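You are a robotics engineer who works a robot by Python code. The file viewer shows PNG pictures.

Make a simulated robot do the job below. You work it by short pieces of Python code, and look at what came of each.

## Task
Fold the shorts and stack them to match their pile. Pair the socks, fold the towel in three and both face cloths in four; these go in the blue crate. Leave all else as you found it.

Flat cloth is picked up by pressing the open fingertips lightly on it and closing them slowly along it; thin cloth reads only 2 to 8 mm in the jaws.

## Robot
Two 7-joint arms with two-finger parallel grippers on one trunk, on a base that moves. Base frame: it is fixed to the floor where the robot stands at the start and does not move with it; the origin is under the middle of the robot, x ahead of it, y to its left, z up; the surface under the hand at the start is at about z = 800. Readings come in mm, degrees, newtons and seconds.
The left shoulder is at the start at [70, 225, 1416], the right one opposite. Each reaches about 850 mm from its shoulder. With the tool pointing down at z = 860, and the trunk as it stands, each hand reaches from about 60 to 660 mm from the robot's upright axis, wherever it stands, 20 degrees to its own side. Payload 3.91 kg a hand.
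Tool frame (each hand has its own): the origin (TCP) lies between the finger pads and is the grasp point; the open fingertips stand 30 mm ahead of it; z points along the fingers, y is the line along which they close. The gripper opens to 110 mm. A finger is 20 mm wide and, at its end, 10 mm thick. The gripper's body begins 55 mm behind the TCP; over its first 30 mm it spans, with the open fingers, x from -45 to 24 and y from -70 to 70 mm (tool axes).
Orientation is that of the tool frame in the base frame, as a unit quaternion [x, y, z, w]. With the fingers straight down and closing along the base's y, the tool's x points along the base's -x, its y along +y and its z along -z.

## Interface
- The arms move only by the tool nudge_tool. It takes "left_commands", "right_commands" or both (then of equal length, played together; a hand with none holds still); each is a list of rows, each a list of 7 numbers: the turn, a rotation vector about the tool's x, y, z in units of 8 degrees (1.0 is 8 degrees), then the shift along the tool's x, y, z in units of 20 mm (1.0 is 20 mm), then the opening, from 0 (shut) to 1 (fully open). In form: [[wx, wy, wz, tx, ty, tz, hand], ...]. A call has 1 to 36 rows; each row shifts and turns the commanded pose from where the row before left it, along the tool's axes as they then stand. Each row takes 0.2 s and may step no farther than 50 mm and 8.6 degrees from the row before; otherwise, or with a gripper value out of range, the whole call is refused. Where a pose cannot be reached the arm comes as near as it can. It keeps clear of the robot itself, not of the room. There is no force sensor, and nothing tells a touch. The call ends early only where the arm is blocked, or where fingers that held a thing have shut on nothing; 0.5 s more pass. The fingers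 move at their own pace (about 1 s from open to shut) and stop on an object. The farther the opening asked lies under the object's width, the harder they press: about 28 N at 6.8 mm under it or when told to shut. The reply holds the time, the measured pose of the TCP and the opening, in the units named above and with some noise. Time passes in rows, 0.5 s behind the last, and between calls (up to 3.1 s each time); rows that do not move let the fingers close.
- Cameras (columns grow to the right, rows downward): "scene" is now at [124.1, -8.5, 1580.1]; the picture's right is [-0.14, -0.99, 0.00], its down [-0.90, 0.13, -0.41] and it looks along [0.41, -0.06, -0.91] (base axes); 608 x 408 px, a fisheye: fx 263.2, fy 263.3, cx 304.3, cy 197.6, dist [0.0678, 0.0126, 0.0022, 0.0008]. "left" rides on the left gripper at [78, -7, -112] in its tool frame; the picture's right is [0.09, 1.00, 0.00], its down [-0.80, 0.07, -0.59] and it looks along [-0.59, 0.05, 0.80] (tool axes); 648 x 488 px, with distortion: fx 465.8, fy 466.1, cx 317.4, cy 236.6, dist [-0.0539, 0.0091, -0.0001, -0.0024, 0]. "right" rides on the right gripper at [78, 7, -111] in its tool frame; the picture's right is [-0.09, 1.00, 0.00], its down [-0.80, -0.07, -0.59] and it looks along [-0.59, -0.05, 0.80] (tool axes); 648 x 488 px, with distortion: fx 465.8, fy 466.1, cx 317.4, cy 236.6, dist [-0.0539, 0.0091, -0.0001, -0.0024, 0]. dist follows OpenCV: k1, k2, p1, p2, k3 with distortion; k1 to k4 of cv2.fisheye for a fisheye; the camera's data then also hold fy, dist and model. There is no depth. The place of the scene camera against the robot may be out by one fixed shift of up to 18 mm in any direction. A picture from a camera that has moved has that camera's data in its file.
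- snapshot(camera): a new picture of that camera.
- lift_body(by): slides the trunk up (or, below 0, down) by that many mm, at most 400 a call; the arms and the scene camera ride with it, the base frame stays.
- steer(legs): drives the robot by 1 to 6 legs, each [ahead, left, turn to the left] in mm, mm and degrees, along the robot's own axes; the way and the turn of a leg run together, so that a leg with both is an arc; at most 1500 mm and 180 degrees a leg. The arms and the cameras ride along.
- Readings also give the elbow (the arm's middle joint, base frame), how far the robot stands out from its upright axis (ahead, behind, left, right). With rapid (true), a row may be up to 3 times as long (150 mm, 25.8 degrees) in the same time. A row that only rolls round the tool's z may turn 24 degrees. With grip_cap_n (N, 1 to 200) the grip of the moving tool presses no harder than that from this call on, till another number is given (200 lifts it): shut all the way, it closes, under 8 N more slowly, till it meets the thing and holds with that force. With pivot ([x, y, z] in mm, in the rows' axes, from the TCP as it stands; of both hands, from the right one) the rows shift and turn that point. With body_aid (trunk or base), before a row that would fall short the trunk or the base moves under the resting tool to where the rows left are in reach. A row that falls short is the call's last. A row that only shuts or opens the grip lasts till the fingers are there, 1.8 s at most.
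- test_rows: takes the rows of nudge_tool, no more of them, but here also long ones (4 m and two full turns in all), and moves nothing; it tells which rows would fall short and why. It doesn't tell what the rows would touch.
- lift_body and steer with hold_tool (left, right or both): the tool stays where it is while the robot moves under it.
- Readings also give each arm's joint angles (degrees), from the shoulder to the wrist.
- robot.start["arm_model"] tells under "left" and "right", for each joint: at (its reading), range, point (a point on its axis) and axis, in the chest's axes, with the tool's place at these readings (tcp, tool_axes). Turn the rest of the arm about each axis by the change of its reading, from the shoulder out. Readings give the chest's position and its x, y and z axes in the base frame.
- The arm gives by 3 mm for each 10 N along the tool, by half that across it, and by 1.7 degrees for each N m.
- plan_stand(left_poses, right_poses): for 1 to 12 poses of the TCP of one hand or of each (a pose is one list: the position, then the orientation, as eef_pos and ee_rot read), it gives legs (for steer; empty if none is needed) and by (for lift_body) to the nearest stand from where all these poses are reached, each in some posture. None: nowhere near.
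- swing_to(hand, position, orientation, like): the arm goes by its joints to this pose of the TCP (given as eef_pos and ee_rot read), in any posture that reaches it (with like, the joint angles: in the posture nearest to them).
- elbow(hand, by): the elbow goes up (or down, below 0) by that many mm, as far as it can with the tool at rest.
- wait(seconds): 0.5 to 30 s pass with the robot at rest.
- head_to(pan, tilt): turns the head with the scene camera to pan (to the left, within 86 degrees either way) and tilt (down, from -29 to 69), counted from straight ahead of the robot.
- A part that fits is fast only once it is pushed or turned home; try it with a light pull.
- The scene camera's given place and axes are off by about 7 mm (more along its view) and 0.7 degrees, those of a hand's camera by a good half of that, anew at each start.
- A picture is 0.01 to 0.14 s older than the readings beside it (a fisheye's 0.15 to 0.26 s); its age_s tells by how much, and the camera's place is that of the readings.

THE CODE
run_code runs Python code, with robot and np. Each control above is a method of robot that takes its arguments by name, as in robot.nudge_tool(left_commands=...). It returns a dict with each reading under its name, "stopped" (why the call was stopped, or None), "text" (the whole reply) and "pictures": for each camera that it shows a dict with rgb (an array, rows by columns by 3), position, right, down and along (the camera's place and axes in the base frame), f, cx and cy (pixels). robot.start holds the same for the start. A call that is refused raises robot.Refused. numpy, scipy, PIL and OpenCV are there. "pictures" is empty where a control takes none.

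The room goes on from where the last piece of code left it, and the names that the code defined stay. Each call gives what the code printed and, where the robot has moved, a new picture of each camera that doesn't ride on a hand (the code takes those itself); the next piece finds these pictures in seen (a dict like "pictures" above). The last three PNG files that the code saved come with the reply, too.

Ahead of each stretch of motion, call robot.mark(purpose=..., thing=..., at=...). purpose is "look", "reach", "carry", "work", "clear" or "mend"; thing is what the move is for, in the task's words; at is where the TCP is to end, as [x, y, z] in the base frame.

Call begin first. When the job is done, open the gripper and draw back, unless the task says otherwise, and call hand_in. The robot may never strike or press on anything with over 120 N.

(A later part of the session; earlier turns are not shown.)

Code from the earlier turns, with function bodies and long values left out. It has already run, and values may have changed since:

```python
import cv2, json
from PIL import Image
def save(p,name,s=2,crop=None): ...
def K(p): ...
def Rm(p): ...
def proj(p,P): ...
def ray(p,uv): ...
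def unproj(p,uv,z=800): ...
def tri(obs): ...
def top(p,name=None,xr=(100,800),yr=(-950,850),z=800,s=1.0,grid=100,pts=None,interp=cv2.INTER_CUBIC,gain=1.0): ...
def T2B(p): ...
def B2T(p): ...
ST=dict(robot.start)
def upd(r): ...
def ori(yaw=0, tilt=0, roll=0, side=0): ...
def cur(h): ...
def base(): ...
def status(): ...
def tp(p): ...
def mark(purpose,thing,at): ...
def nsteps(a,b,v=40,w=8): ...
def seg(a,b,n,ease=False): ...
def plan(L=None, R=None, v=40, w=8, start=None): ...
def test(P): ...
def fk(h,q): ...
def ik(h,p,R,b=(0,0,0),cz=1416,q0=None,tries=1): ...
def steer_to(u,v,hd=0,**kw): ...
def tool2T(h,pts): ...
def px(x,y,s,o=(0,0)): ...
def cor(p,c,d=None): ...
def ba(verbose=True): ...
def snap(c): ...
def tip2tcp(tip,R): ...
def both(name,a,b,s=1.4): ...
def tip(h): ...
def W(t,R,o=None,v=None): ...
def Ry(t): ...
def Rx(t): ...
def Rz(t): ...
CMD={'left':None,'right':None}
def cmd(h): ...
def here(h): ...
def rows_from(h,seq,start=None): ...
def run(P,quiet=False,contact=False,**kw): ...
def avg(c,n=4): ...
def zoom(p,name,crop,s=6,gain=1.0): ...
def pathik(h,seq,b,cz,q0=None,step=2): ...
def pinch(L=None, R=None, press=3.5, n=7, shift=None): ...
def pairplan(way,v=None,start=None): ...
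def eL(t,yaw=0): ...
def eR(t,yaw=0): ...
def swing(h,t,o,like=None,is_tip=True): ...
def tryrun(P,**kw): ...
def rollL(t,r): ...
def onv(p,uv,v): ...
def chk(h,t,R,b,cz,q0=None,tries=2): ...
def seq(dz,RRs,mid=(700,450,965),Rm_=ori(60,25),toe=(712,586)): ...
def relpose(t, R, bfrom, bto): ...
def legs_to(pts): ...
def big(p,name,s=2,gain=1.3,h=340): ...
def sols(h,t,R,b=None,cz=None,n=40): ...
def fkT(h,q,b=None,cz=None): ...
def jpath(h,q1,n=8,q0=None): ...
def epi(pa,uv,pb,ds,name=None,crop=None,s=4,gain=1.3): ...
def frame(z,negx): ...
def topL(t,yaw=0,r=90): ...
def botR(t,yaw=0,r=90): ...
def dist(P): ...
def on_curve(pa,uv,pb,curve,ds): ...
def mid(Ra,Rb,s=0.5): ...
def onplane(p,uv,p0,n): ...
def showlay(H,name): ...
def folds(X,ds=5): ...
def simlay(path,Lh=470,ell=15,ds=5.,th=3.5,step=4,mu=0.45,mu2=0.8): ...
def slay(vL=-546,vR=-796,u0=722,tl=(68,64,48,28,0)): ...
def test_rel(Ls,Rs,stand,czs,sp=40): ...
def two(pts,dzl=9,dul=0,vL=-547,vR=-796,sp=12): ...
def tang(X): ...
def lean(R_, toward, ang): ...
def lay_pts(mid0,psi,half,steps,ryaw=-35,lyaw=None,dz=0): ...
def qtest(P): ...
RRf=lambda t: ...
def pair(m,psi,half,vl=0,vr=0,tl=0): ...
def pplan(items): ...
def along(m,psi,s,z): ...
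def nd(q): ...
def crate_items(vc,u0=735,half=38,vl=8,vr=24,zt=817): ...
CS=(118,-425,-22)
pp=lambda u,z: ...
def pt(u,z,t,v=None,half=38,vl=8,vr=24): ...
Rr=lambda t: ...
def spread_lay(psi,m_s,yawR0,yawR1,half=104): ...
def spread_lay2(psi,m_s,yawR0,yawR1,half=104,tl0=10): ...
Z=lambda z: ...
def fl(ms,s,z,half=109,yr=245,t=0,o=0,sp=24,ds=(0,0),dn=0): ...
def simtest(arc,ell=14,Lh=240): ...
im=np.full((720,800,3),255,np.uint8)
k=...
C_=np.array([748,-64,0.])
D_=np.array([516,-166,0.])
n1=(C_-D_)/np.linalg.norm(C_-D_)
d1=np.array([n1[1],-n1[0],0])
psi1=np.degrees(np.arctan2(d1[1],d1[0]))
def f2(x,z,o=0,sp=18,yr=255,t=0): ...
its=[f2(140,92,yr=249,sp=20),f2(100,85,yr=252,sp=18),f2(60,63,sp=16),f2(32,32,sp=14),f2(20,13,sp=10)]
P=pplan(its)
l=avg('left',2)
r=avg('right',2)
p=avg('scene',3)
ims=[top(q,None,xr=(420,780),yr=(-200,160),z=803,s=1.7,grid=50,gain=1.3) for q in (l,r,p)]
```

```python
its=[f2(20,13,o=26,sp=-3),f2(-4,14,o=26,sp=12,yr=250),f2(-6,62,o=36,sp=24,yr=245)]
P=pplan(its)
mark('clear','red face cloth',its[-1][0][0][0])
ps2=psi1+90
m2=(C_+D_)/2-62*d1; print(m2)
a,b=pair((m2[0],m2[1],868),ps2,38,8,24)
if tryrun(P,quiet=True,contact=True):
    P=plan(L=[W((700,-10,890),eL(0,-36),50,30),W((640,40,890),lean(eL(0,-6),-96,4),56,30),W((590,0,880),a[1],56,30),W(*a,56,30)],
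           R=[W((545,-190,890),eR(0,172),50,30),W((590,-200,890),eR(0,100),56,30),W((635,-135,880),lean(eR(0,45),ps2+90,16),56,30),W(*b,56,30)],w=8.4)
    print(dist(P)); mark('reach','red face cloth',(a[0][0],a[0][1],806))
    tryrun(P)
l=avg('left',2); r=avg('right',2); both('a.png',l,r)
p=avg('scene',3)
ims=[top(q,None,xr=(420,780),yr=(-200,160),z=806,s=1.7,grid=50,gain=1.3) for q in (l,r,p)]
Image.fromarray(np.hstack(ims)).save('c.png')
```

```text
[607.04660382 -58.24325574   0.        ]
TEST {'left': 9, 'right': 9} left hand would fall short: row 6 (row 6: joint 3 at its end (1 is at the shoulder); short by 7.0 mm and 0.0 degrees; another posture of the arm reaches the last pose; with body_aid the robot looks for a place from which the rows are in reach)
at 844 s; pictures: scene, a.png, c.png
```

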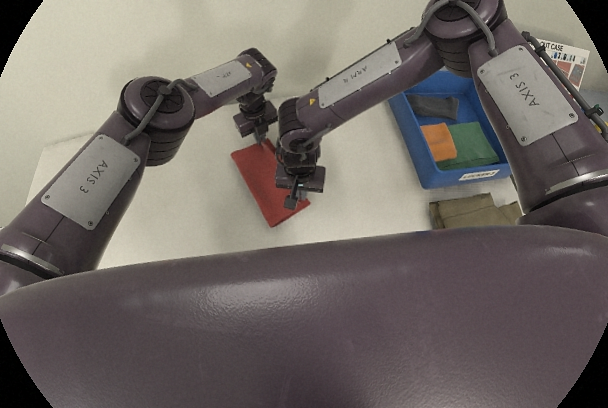

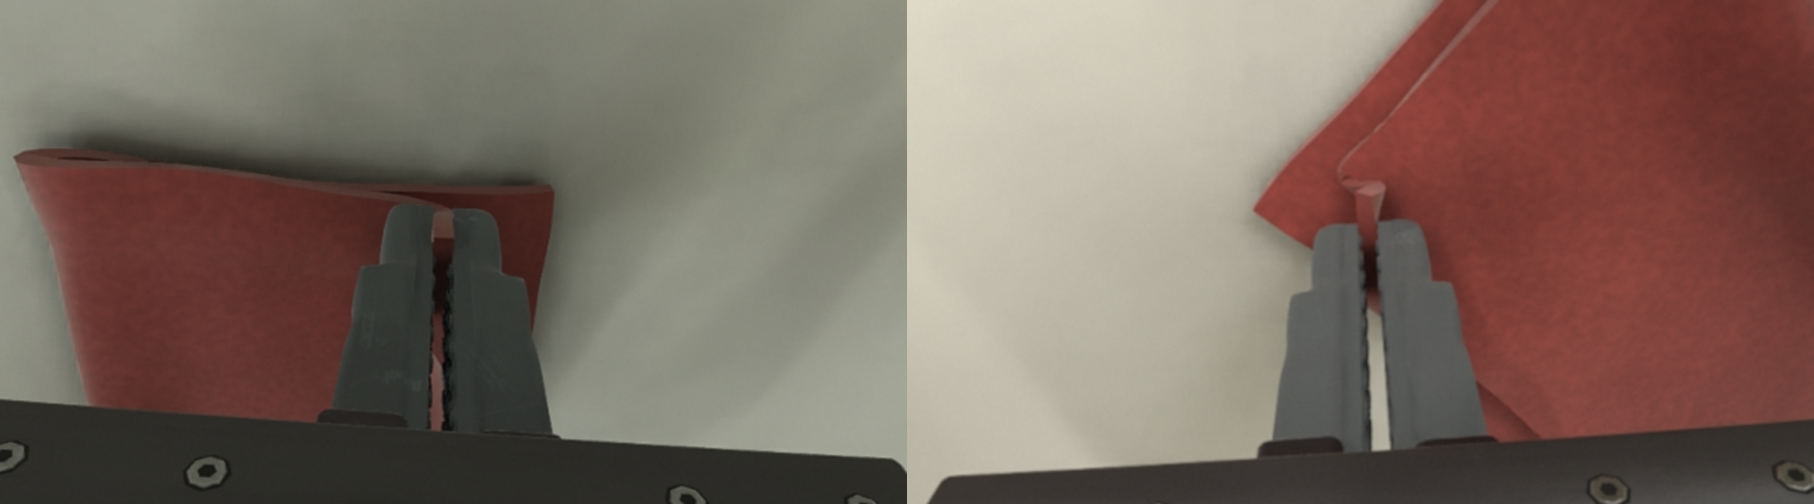

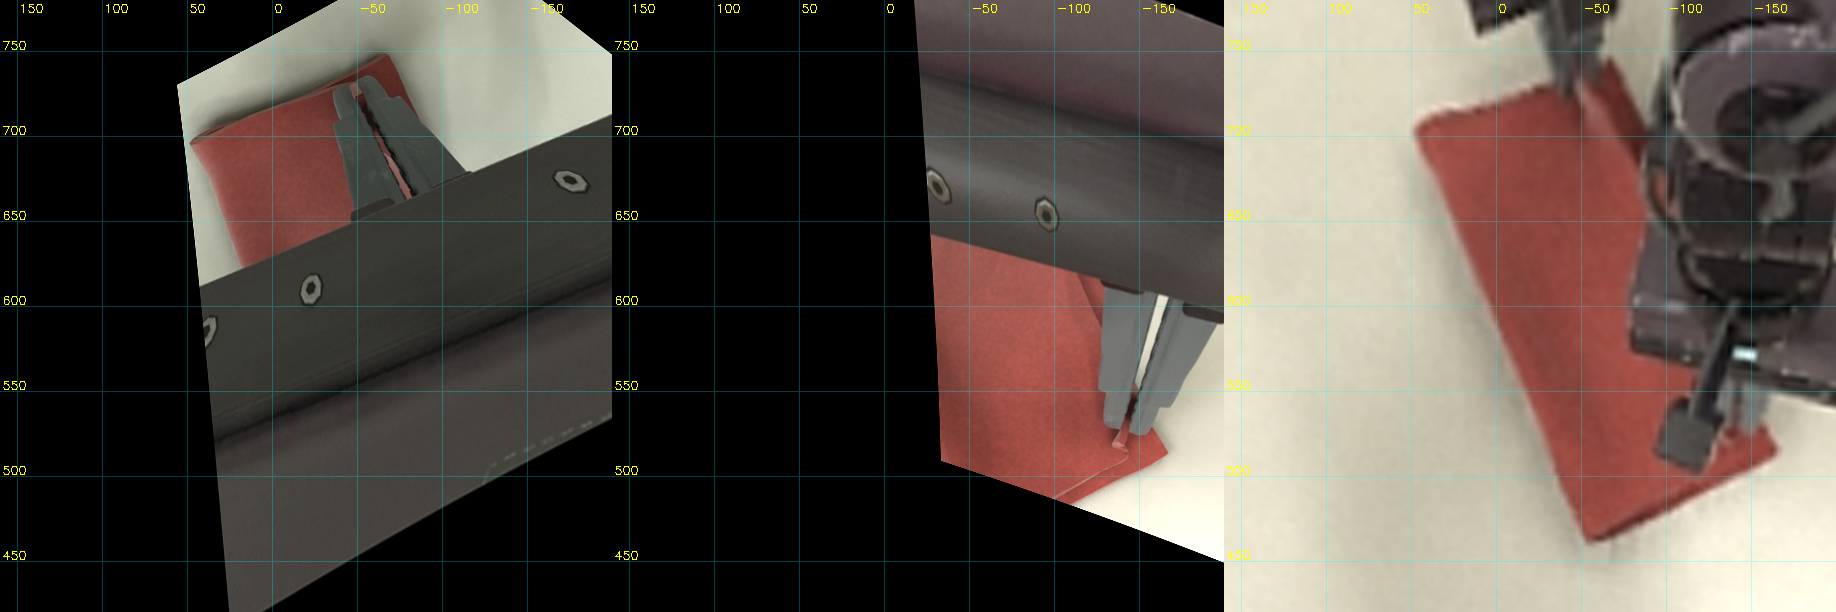

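```python
def tl_left(it,t):
    (a_,b_),o,sp=it; return ((a_[0]+Z(t*0.25),lean(a_[1],psi1+25,t)),b_),o,sp
its=[f2(20,13,o=26,sp=-3),tl_left(f2(-4,14,o=26,sp=12,yr=250),10),tl_left(f2(-6,62,o=36,sp=24,yr=245),10)]
P=pplan(its)
mark('clear','red face cloth',its[-1][0][0][0])
if tryrun(P,quiet=True,contact=True):
    P=plan(L=[W((700,-10,890),eL(0,-36),50,30),W((640,40,890),lean(eL(0,-6),-96,4),56,30),W((590,0,880),a[1],56,30),W(*a,56,30)],
           R=[W((545,-190,890),eR(0,172),50,30),W((590,-200,890),eR(0,100),56,30),W((635,-135,880),lean(eR(0,45),ps2+90,16),56,30),W(*b,56,30)],w=8.4)
    print(dist(P)); mark('reach','red face cloth',(a[0][0],a[0][1],806))
    tryrun(P)
l=avg('left',2); r=avg('right',2); both('a.png',l,r)
p=avg('scene',3)
ims=[top(q,None,xr=(420,780),yr=(-200,160),z=806,s=1.7,grid=50,gain=1.3) for q in (l,r,p)]
Image.fromarray(np.hstack(ims)).save('c.png')
```

```text
TEST {'left': 9, 'right': 9} every row is in reach
[219. 220. 221. 223. 225. 227. 230. 234. 238. 235. 234. 233. 233. 234. 236. 238. 241. 245. 228. 212. 196. 180. 166. 153. 142. 120.  98.  76.]
TEST {'left': 28, 'right': 28} every row is in reach
err {'left': array([ 1.2, -0.4,  0.7]), 'right': array([ 0.1,  0.7, -0.8])}
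left [591.3 -20.  898.4] z [ 0.05 -0.12 -0.99] y [ 0.92  0.4  -0.  ] open 55.6 elb [ 446.  258. 1235.] q [ 74.  32. -96.  92. -68. -14.  82.]
right [ 627.3 -103.5  894.6] z [-0.17  0.37 -0.92] y [-0.91 -0.4   0.  ] open 56.3 elb [ 463. -391. 1215.] q [ 71.  15. -91.  63. -67.   8.  22.]
t 853.6 base [ 113.2 -104.3   -0.5] chest z 1311.8 out [600.0, 260.0, 440.0, 350.0] stopped None
at 854 s; pictures: scene, a.png, c.png
```

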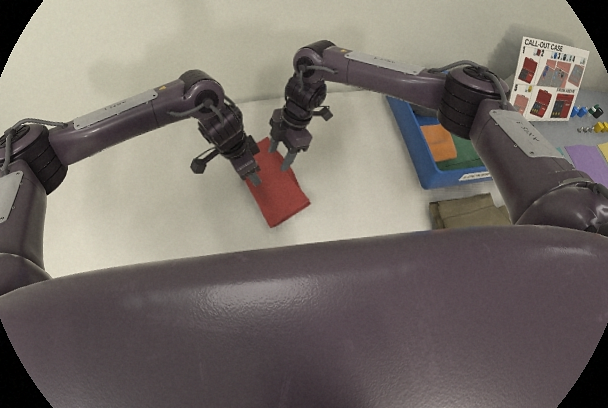

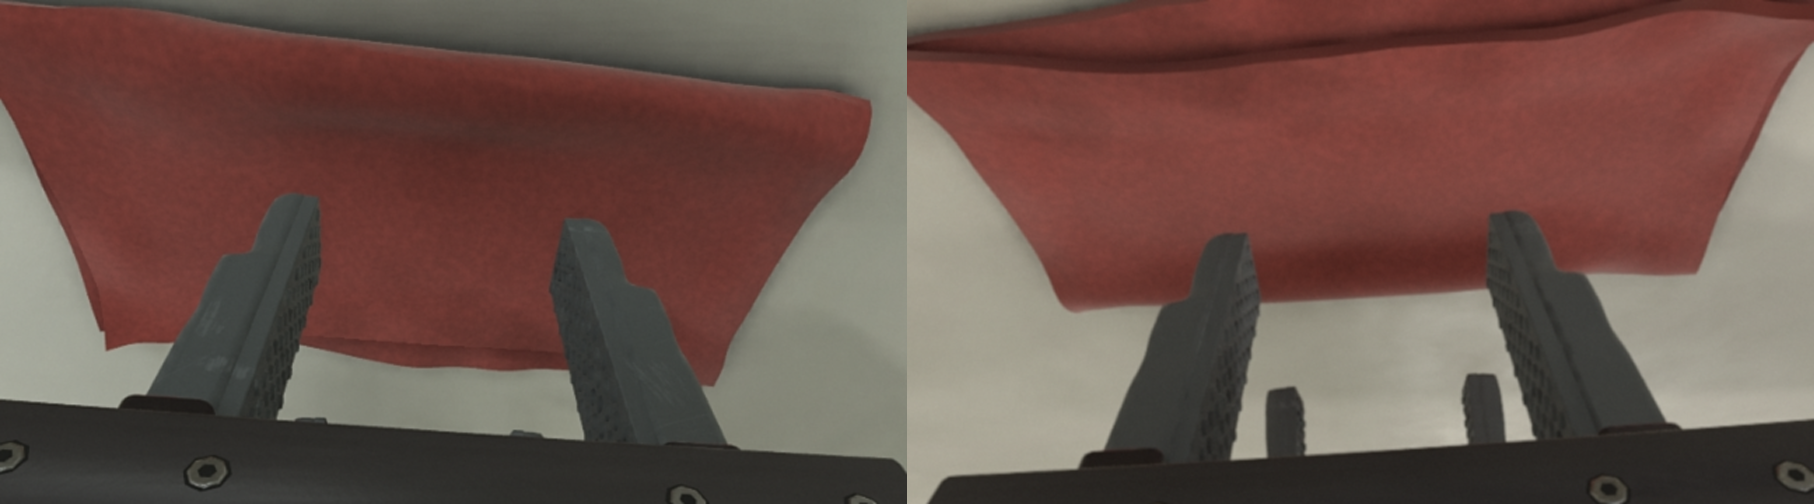

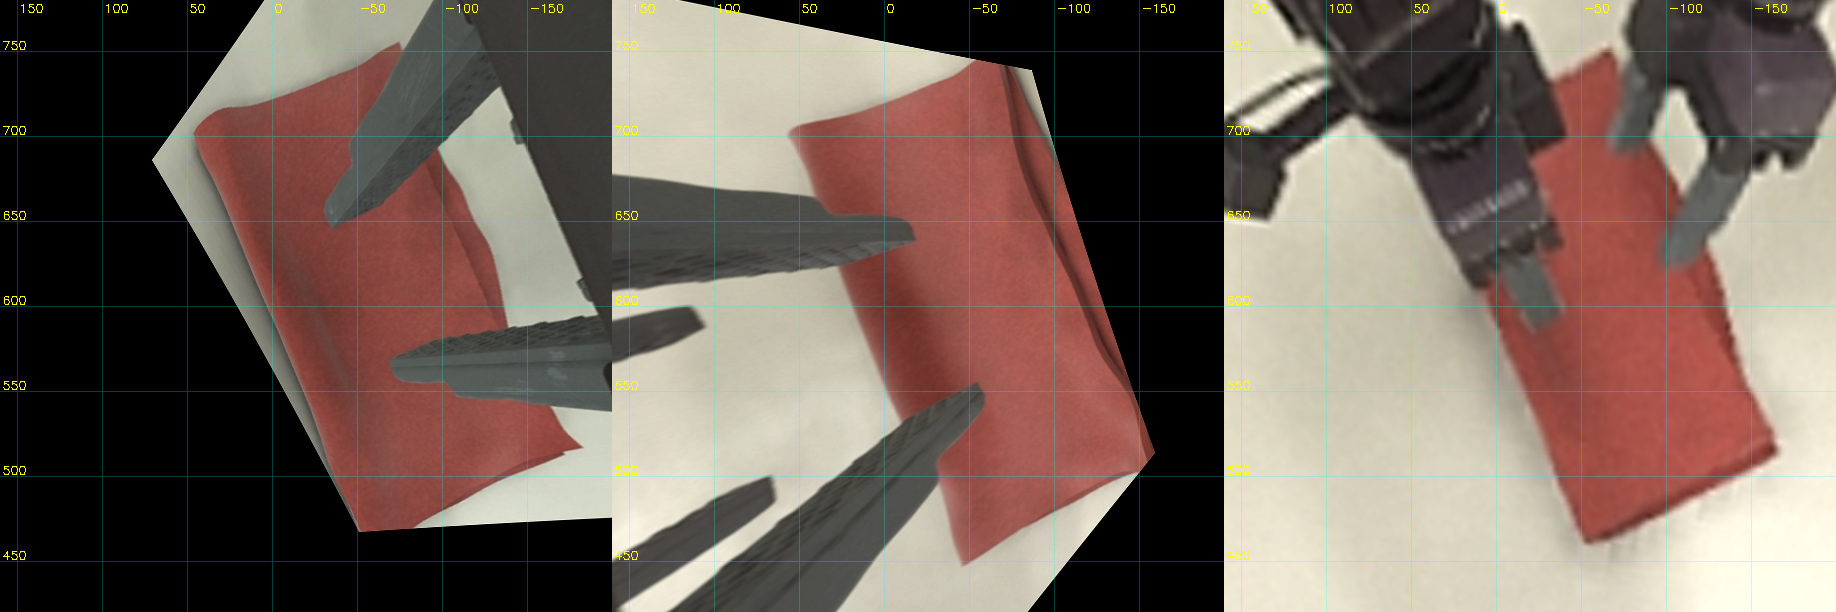

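```python
m2=534*n1+295.5*d1; print(m2)
VL,VR=19,13
a,b=pair((m2[0],m2[1],806),ps2,38,VL,VR)
bnow=base(); vc=-725
its=[]
for u,z,t in [(700,1060,30),(735,950,50),(735,932,50),(692,926,48),(645,899,32),(620,844,6),(597,852,0),(597,985,0)]:
    a_,b_=pt(u,z,t,None,38,VL,VR); its.append(((relpose(*a_,CS,bnow),relpose(*b_,CS,bnow)),0,48))
P=pplan(its); print(len(P['left']),qtest({h:P[h][::-2][::-1] for h in P}))
ok=pinch(L=(a[0]+Z(3),a[1],56),R=(b[0]+Z(2),b[1],56),press=4,n=8)
if ok and min(ST['left_opening'],ST['right_opening'])>5:
    mark('work','red face cloth',(a[0][0],a[0][1],965))
    P=pplan([(pair((m2[0],m2[1],835),ps2,38,VL,VR),0,12),(pair((m2[0],m2[1],965),ps2,38,VL,VR),0,26)])
    run(P)
l=avg('left',2); r=avg('right',2); both('a.png',l,r)
p=avg('scene',3); zoom(p,'b.png',(210,60,370,220),s=5,gain=1.3)
```

```text
[607.77145172 -55.58878011   0.        ]
21 every row is in reach
left tip [592.4 -21.6 809.1] open 8.8
right tip [623.5 -87.9 807.6] open 8.1
err {'left': array([-0.8,  0.7,  1.2]), 'right': array([-1.3,  0.8,  0.5])}
left [587.8 -11.2 994.6] z [ 0.14 -0.3  -0.94] y [0.92 0.4  0.  ] open 8.5 elb [ 412.  319. 1268.] q [ 79.  46. -89. 108. -66.  -8.  84.]
right [624.5 -95.7 994.7] z [-0.09  0.21 -0.97] y [-0.92 -0.4  -0.  ] open 7.9 elb [ 481. -384. 1306.] q [  90.   14. -100.   77.  -71.   12.   40.]
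t 860.9 base [ 113.2 -104.3   -0.5] chest z 1311.1 out [580.0, 260.0, 490.0, 350.0] stopped None
at 864 s; pictures: scene, a.png, b.png
```

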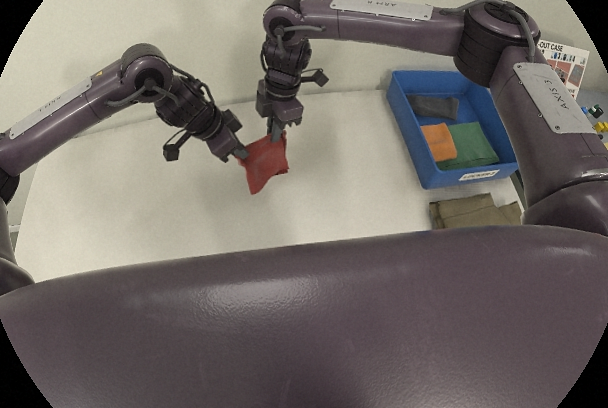

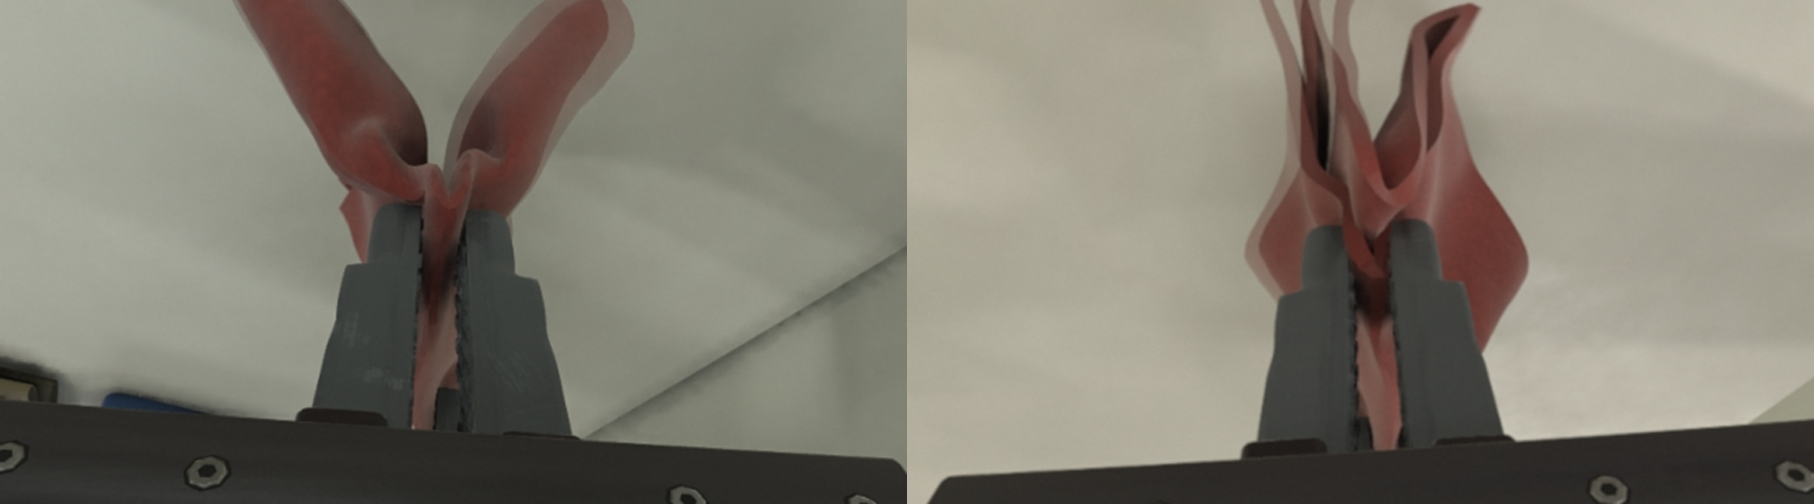

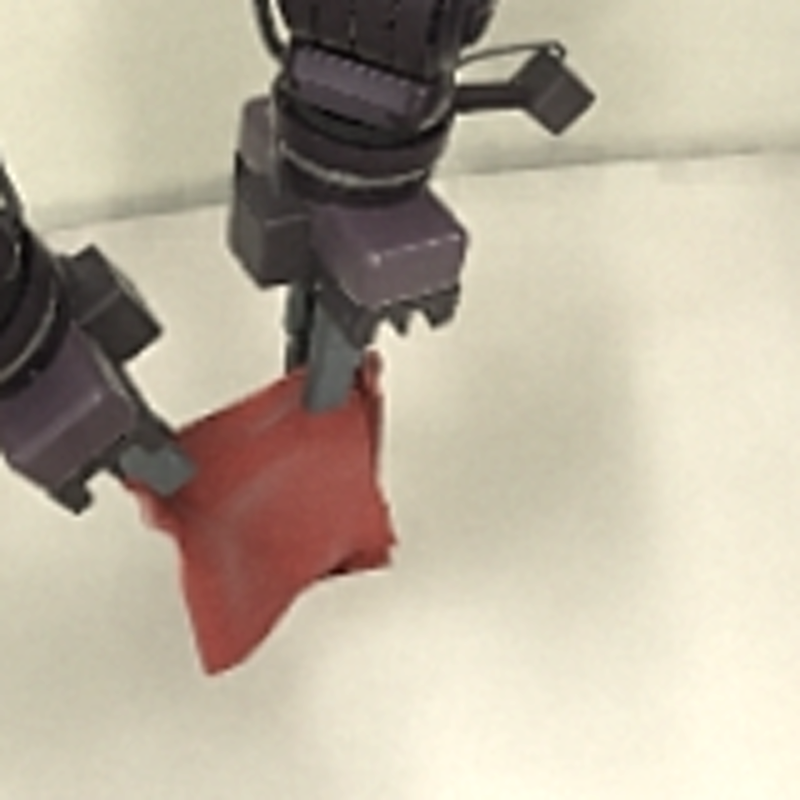

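```python
a_,b_=pt(690,1055,42,None,38,VL,VR)
mark('carry','red face cloth',a_[0])
P=pplan([((relpose(*a_,CS,bnow),relpose(*b_,CS,bnow)),0,34)])
if tryrun(P,quiet=True):
    r=upd(robot.steer(legs=legs_to([(112,-250,-4),CS]))); CMD['left']=CMD['right']=None
    status(); print(tip('left'),tip('right'))
l=avg('left',2); r=avg('right',2); both('a.png',l,r)
p=avg('scene',3); top(p,'b.png',xr=(480,940),yr=(-880,-440),z=820,s=2,grid=50,gain=1.3)
```

```text
TEST {'left': 6, 'right': 6} every row is in reach
left [ 670.4 -676.4 1073.7] z [ 0.63 -0.32 -0.71] y [ 0.75 -0.    0.67] open 7.9 elb [ 565. -303. 1310.] q [ 90.  13. -96.  89. -66. -42.  83.]
right [ 668.8 -768.2 1077.2] z [ 0.65  0.22 -0.72] y [-0.74 -0.01 -0.67] open 7.7 elb [ 229. -928. 1311.] q [ 91.  47. -98.  94. -39.  -4.  18.]
t 869.9 base [ 123.4 -422.5  -22.1] chest z 1309.6 out [670.0, 260.0, 340.0, 500.0] stopped None
[ 689.33163626 -685.96346315 1052.47387988] [ 688.32116174 -761.49219025 1055.47550825]
at 871 s; pictures: scene, a.png, b.png
```

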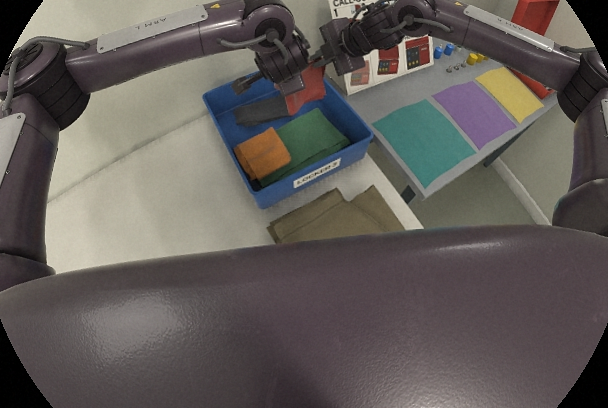

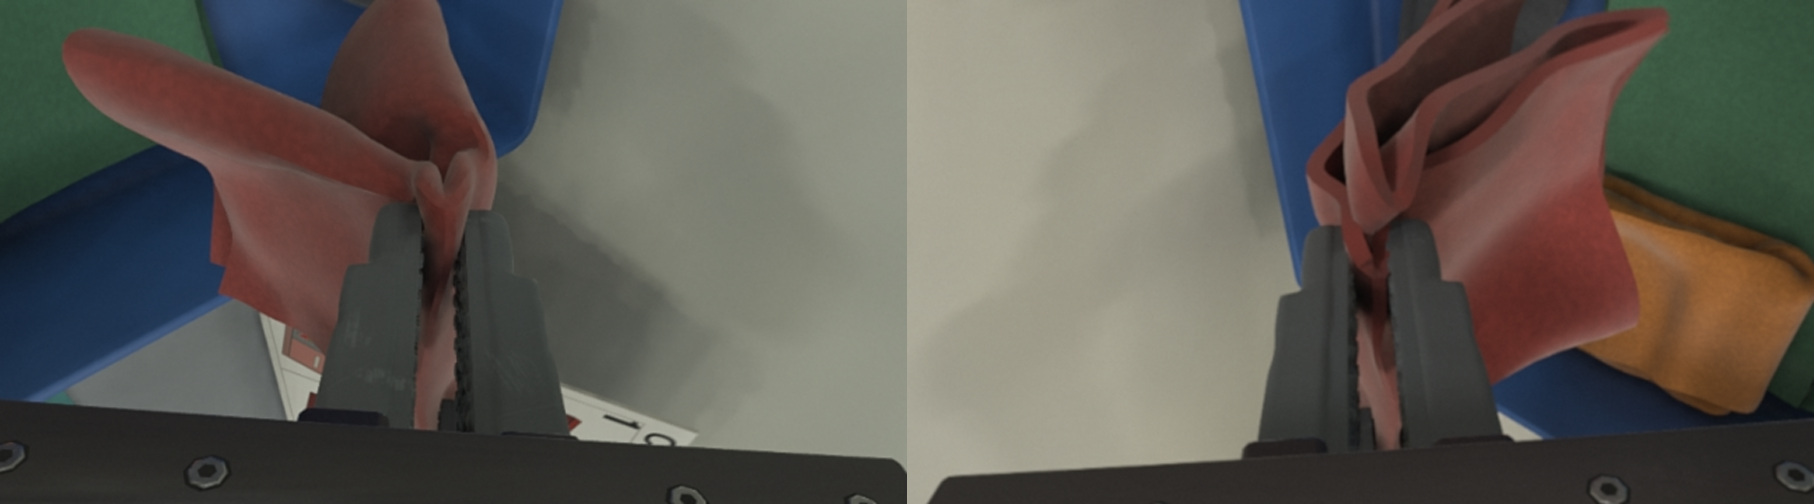

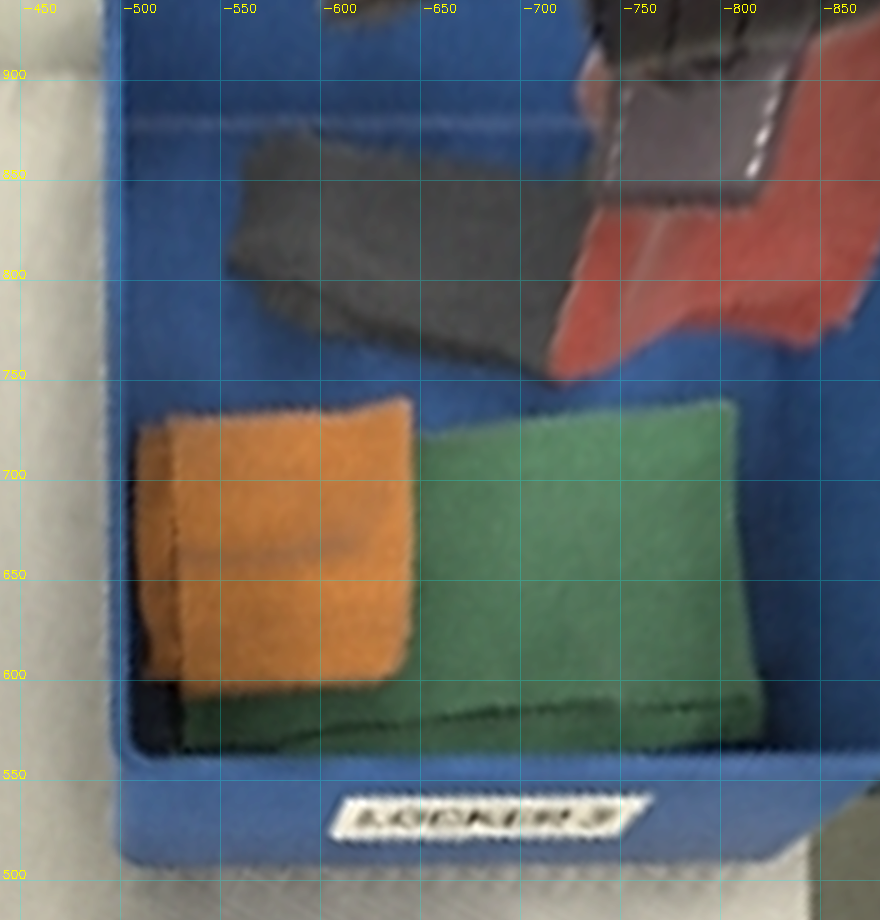

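```python
print('near fold end',tri([(l,px(66,50,1.4)),(r,px(1636-907,322,1.4))]))
print('near free corner outer',tri([(l,px(220,293,1.4)),(r,px(1666-907,14,1.4))]))
print('near free corner inner',tri([(l,px(211,263,1.4)),(r,px(1655-907,10,1.4))]))
print(unproj(r,px(1605-907,178,1.4),830),unproj(r,px(1800-907,255,1.4),835))
for xy in [(190,0),(215,65)]: print(unproj(l,px(*xy,1.4),820))
zoom(p,'a.png',(240,50,360,170),s=7,gain=1.3)
```

```text
near fold end (array([ 644.6894474 , -672.17150891,  951.27705493]), [array([-4.5,  1. ]), array([-2.9, -1. ])])
near free corner outer (array([ 664.01696541, -787.52099115,  953.38253792]), [array([-1.6,  0.4]), array([-2.4, -0.3])])
near free corner inner (array([ 669.32451845, -782.92776018,  941.43593994]), [array([ 1.2, -0.3]), array([1.8, 0.2])])
[[ 708.91877071 -640.69324583  830.        ]] [[ 603.75427379 -643.47050592  835.        ]]
[[ 731.89564631 -744.19640687  820.        ]]
[[ 737.25045884 -781.94332634  820.        ]]
at 871 s; pictures: a.png
```

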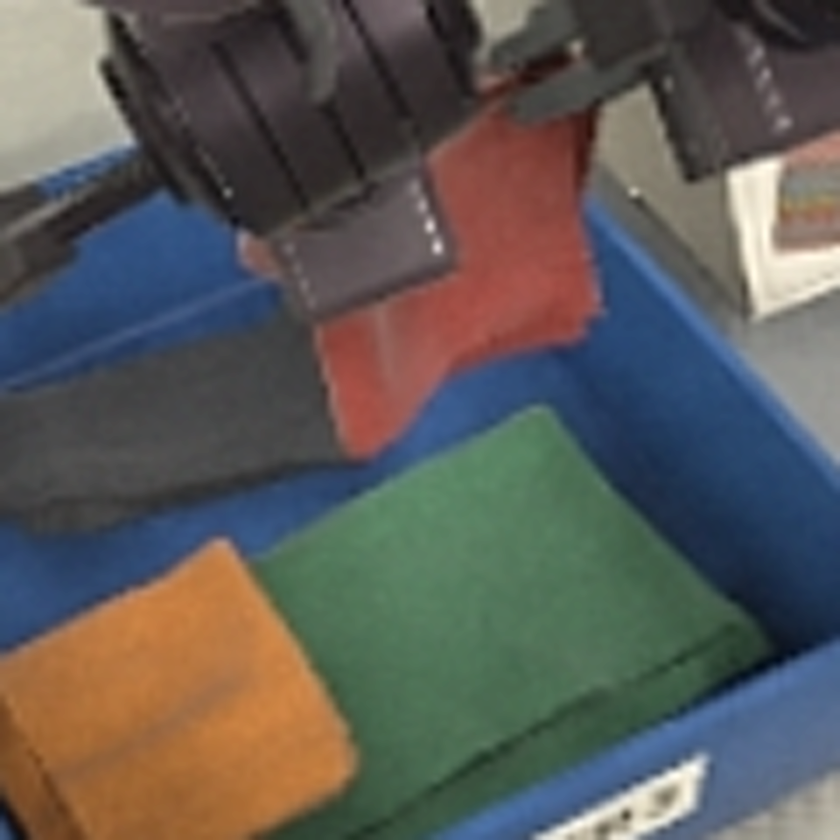

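```python
def pt2(u,z,t,ps=0):
    a_,b_=pair((u,vc,z),ps,38,VL,VR)
    return (a_[0],lean(a_[1],ps,t)),(b_[0],lean(b_[1],ps,t))
lay=[(pt2(745,960,56,-9),0,26),(pt2(745,924,56,-9),0,12),(pt2(725,926,54,-6),0,10),(pt2(700,926,50,-3),0,12),(pt2(668,918,42),0,13),(pt2(643,900,32),0,14),(pt2(624,874,20),0,14),(pt2(614,846,6),0,14)]
P=pplan(lay)
mark('carry','red face cloth',(614,-687,846))
tryrun(P)
l=avg('left',2); r=avg('right',2); both('a.png',l,r)
p=avg('scene',3); zoom(p,'b.png',(190,50,380,220),s=5,gain=1.3)
```

```text
TEST {'left': 23, 'right': 23} every row is in reach
err {'left': array([-1.2,  0.4,  1.4]), 'right': array([0.2, 0.9, 1.8])}
left [ 609.8 -676.8  875.6] z [ 0.1  -0.33 -0.94] y [ 0.99 -0.    0.11] open 7.4 elb [ 539. -310. 1192.] q [ 67.  10. -90.  67. -55. -19.  68.]
right [ 611.1 -768.9  876.9] z [ 0.1   0.23 -0.97] y [-0.99  0.   -0.11] open 7.2 elb [ 319. -858. 1257.] q [  81.   24. -110.   61.  -55.   14.   18.]
t 876.3 base [ 123.5 -422.3  -22.1] chest z 1307.6 out [640.0, 260.0, 320.0, 410.0] stopped None
at 877 s; pictures: scene, a.png, b.png
```

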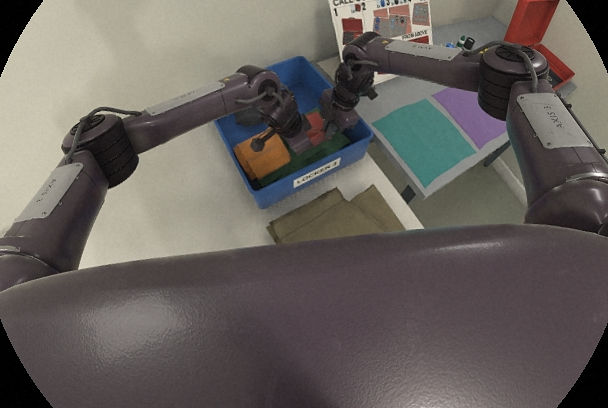

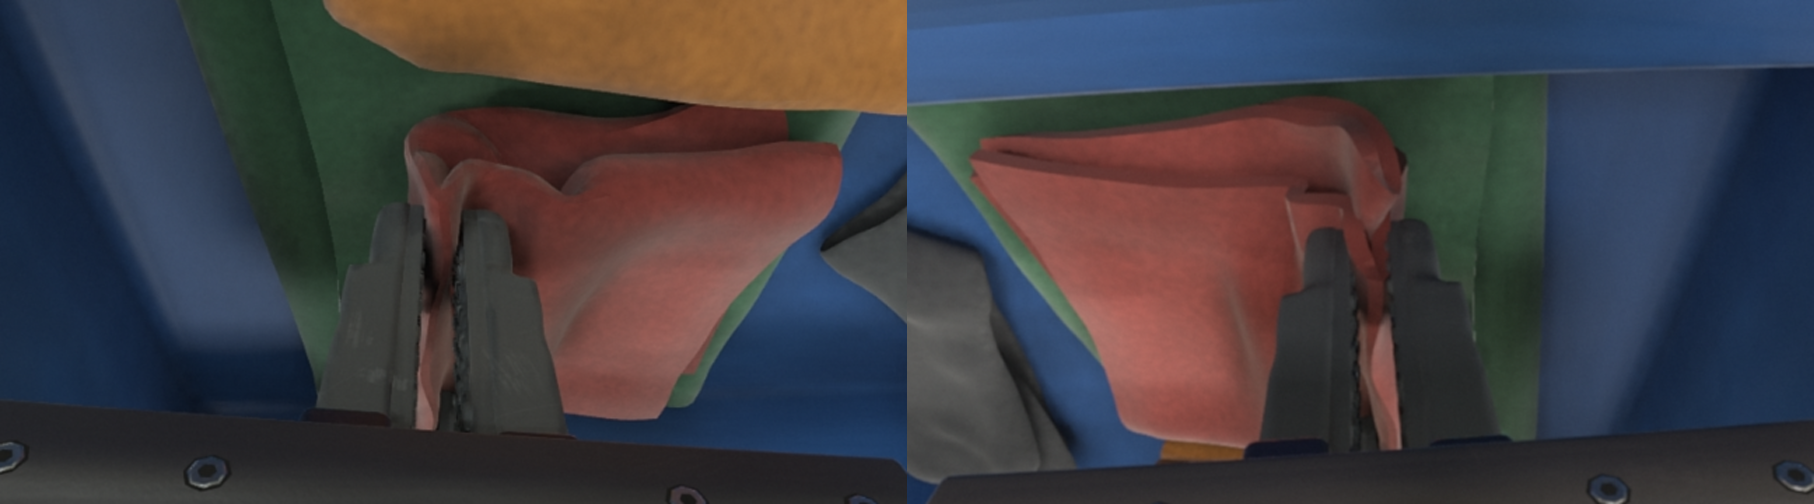

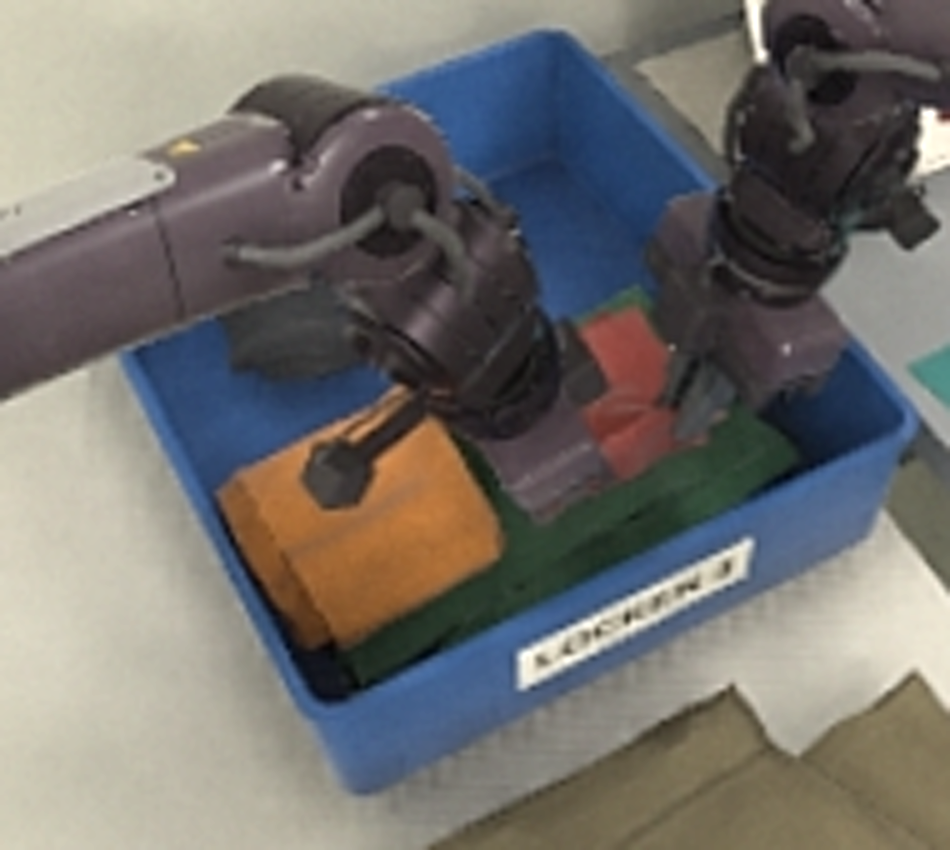

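```python
items=[(pt2(610,849,4),32,-3),(pt2(590,852,0),32,8),(pt2(588,885,0),40,14),(pt2(588,975,0),40,36)]
P=pplan(items)
mark('clear','red face cloth',(588,-687,975))
tryrun(P)
l=avg('left',2); r=avg('right',2); both('a.png',l,r)
p=avg('scene',3); zoom(p,'b.png',(190,50,380,220),s=5,gain=1.3)
ims=[top(q,None,xr=(520,900),yr=(-860,-480),z=835,s=1.6,grid=50,gain=1.3) for q in (l,r,p)]
Image.fromarray(np.hstack(ims)).save('c.png')
```

```text
TEST {'left': 12, 'right': 12} every row is in reach
err {'left': array([ 1.9,  0.5, -0.4]), 'right': array([-0.1,  0.7, -1. ])}
left [ 589.9 -676.8 1003. ] z [-0.   -0.32 -0.95] y [ 1.  0. -0.] open 40.3 elb [ 556. -304. 1243.] q [ 76.  12. -80.  77. -74. -13.  81.]
right [ 587.9 -769.  1003.2] z [-0.    0.22 -0.98] y [-1.  0.  0.] open 40.1 elb [ 305. -876. 1327.] q [  95.   29. -107.   73.  -72.   20.   23.]
t 879.4 base [ 123.5 -422.3  -22. ] chest z 1310.6 out [630.0, 260.0, 340.0, 430.0] stopped None
at 879 s; pictures: scene, a.png, b.png, c.png
```

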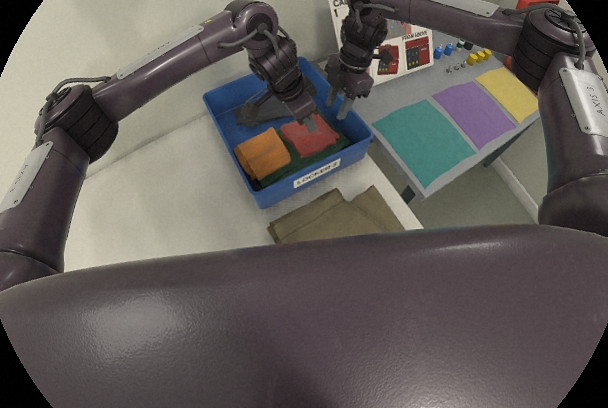

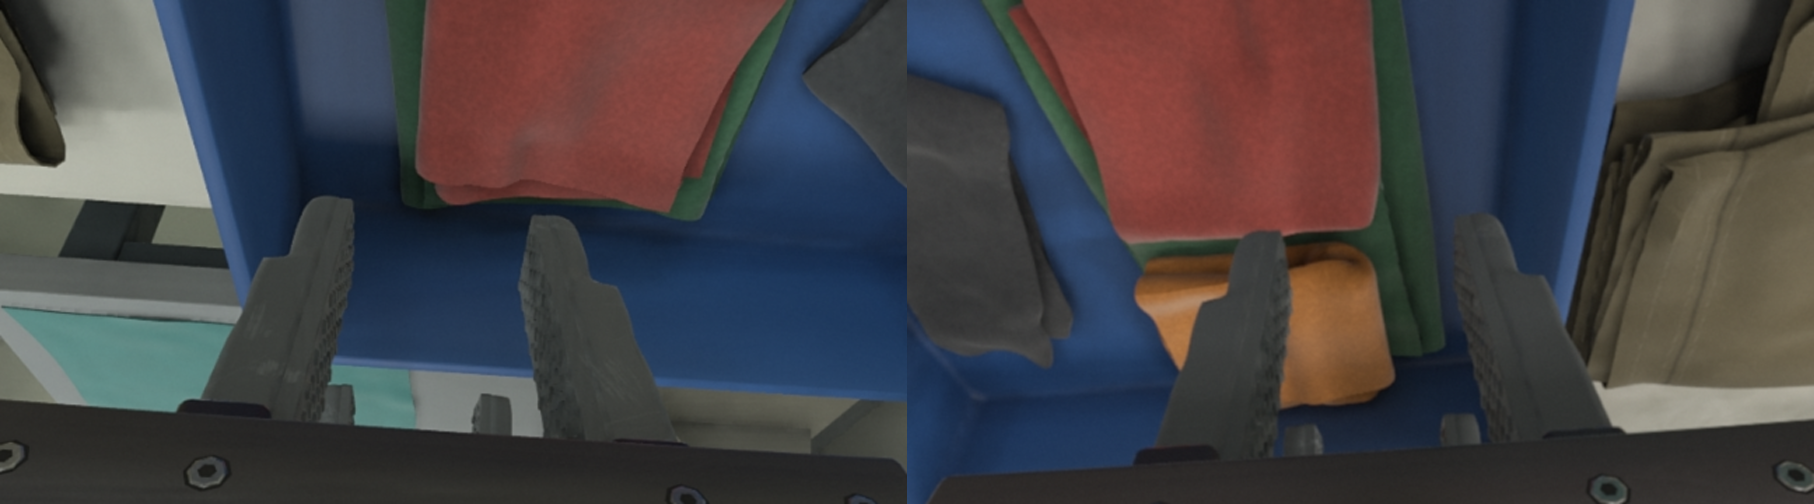

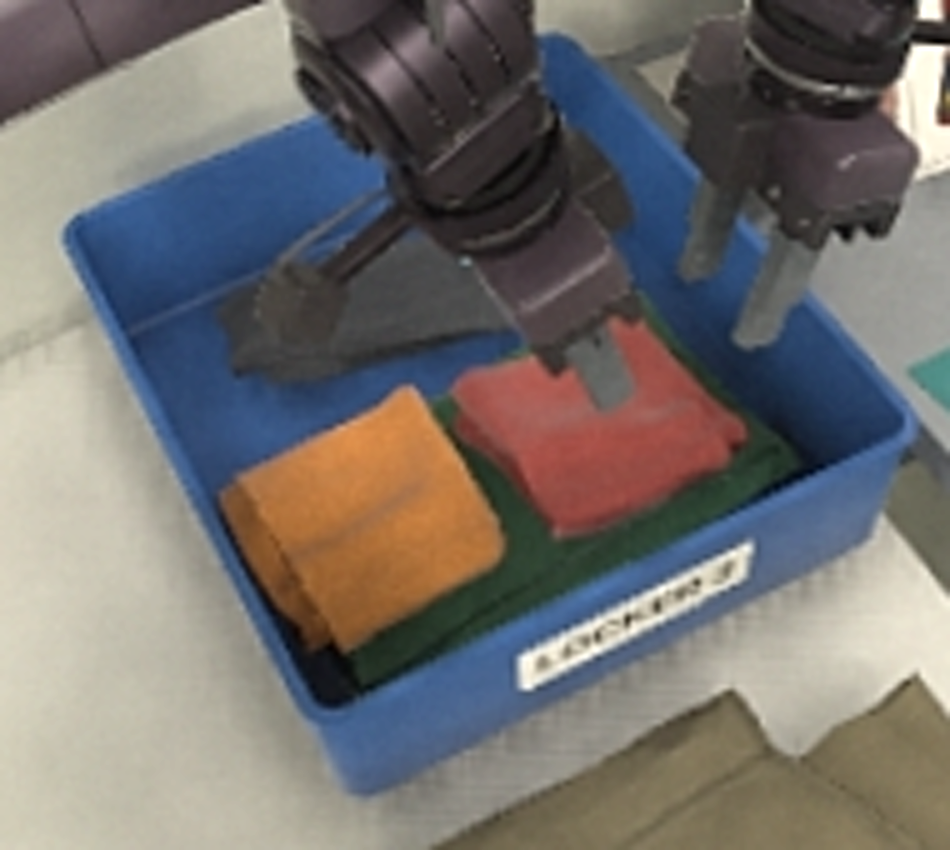

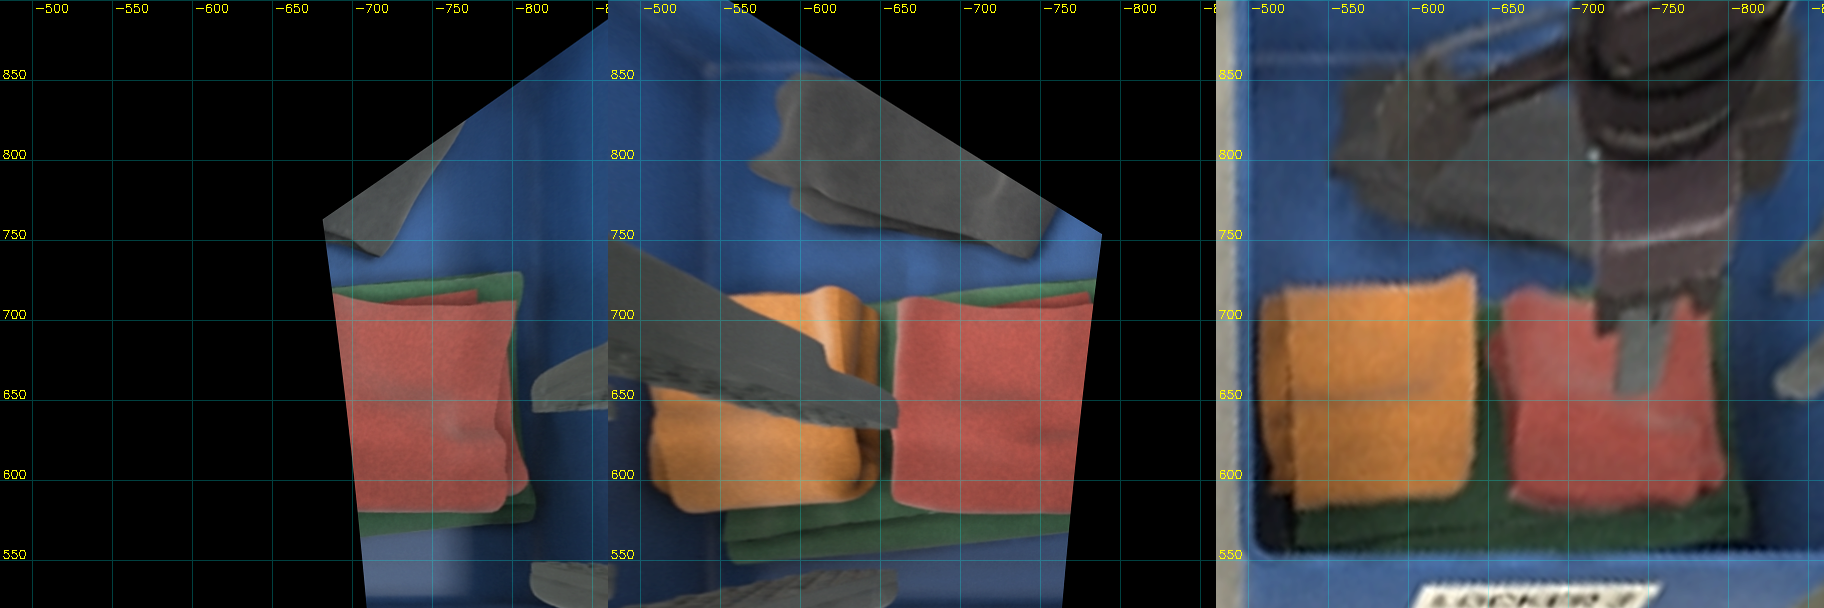

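```python
mark('clear','red face cloth',(330,-380,1060))
P=plan(L=[W((560,-480,1060),lean(eL(0,-10),-20,15),80,36)],R=[W((520,-790,1060),lean(eR(0,-15),-20,15),80,36)])
if tryrun(P,quiet=True):
    r=upd(robot.steer(legs=legs_to([(-100,-400,-22)]))); CMD['left']=CMD['right']=None; status()
p=avg('scene',4); big(p,'a.png',s=2.2,gain=1.3,h=300)
l=avg('left',2); r=avg('right',2); both('b.png',l,r)
top(p,'c.png',xr=(130,940),yr=(-900,-420),z=830,s=1.3,grid=50,gain=1.3)
```

```text
TEST {'left': 7, 'right': 7} every row is in reach
left [ 329.5 -456.4 1088.1] z [ 0.24 -0.1  -0.97] y [ 0.95 -0.16  0.26] open 80.3 elb [ 322. -162. 1426.] q [ 118.   34. -112.  126.  -72.    0.  102.]
right [ 288.1 -767.4 1089.3] z [ 0.24 -0.09 -0.97] y [-0.93  0.25 -0.26] open 80.5 elb [ -11. -903. 1390.] q [ 114.   47. -112.  112.  -73.   -0.   57.]
t 884.1 base [-100.3 -399.3  -22.2] chest z 1309.3 out [560.0, 260.0, 450.0, 510.0] stopped None
at 884 s; pictures: scene, a.png, b.png, c.png
```

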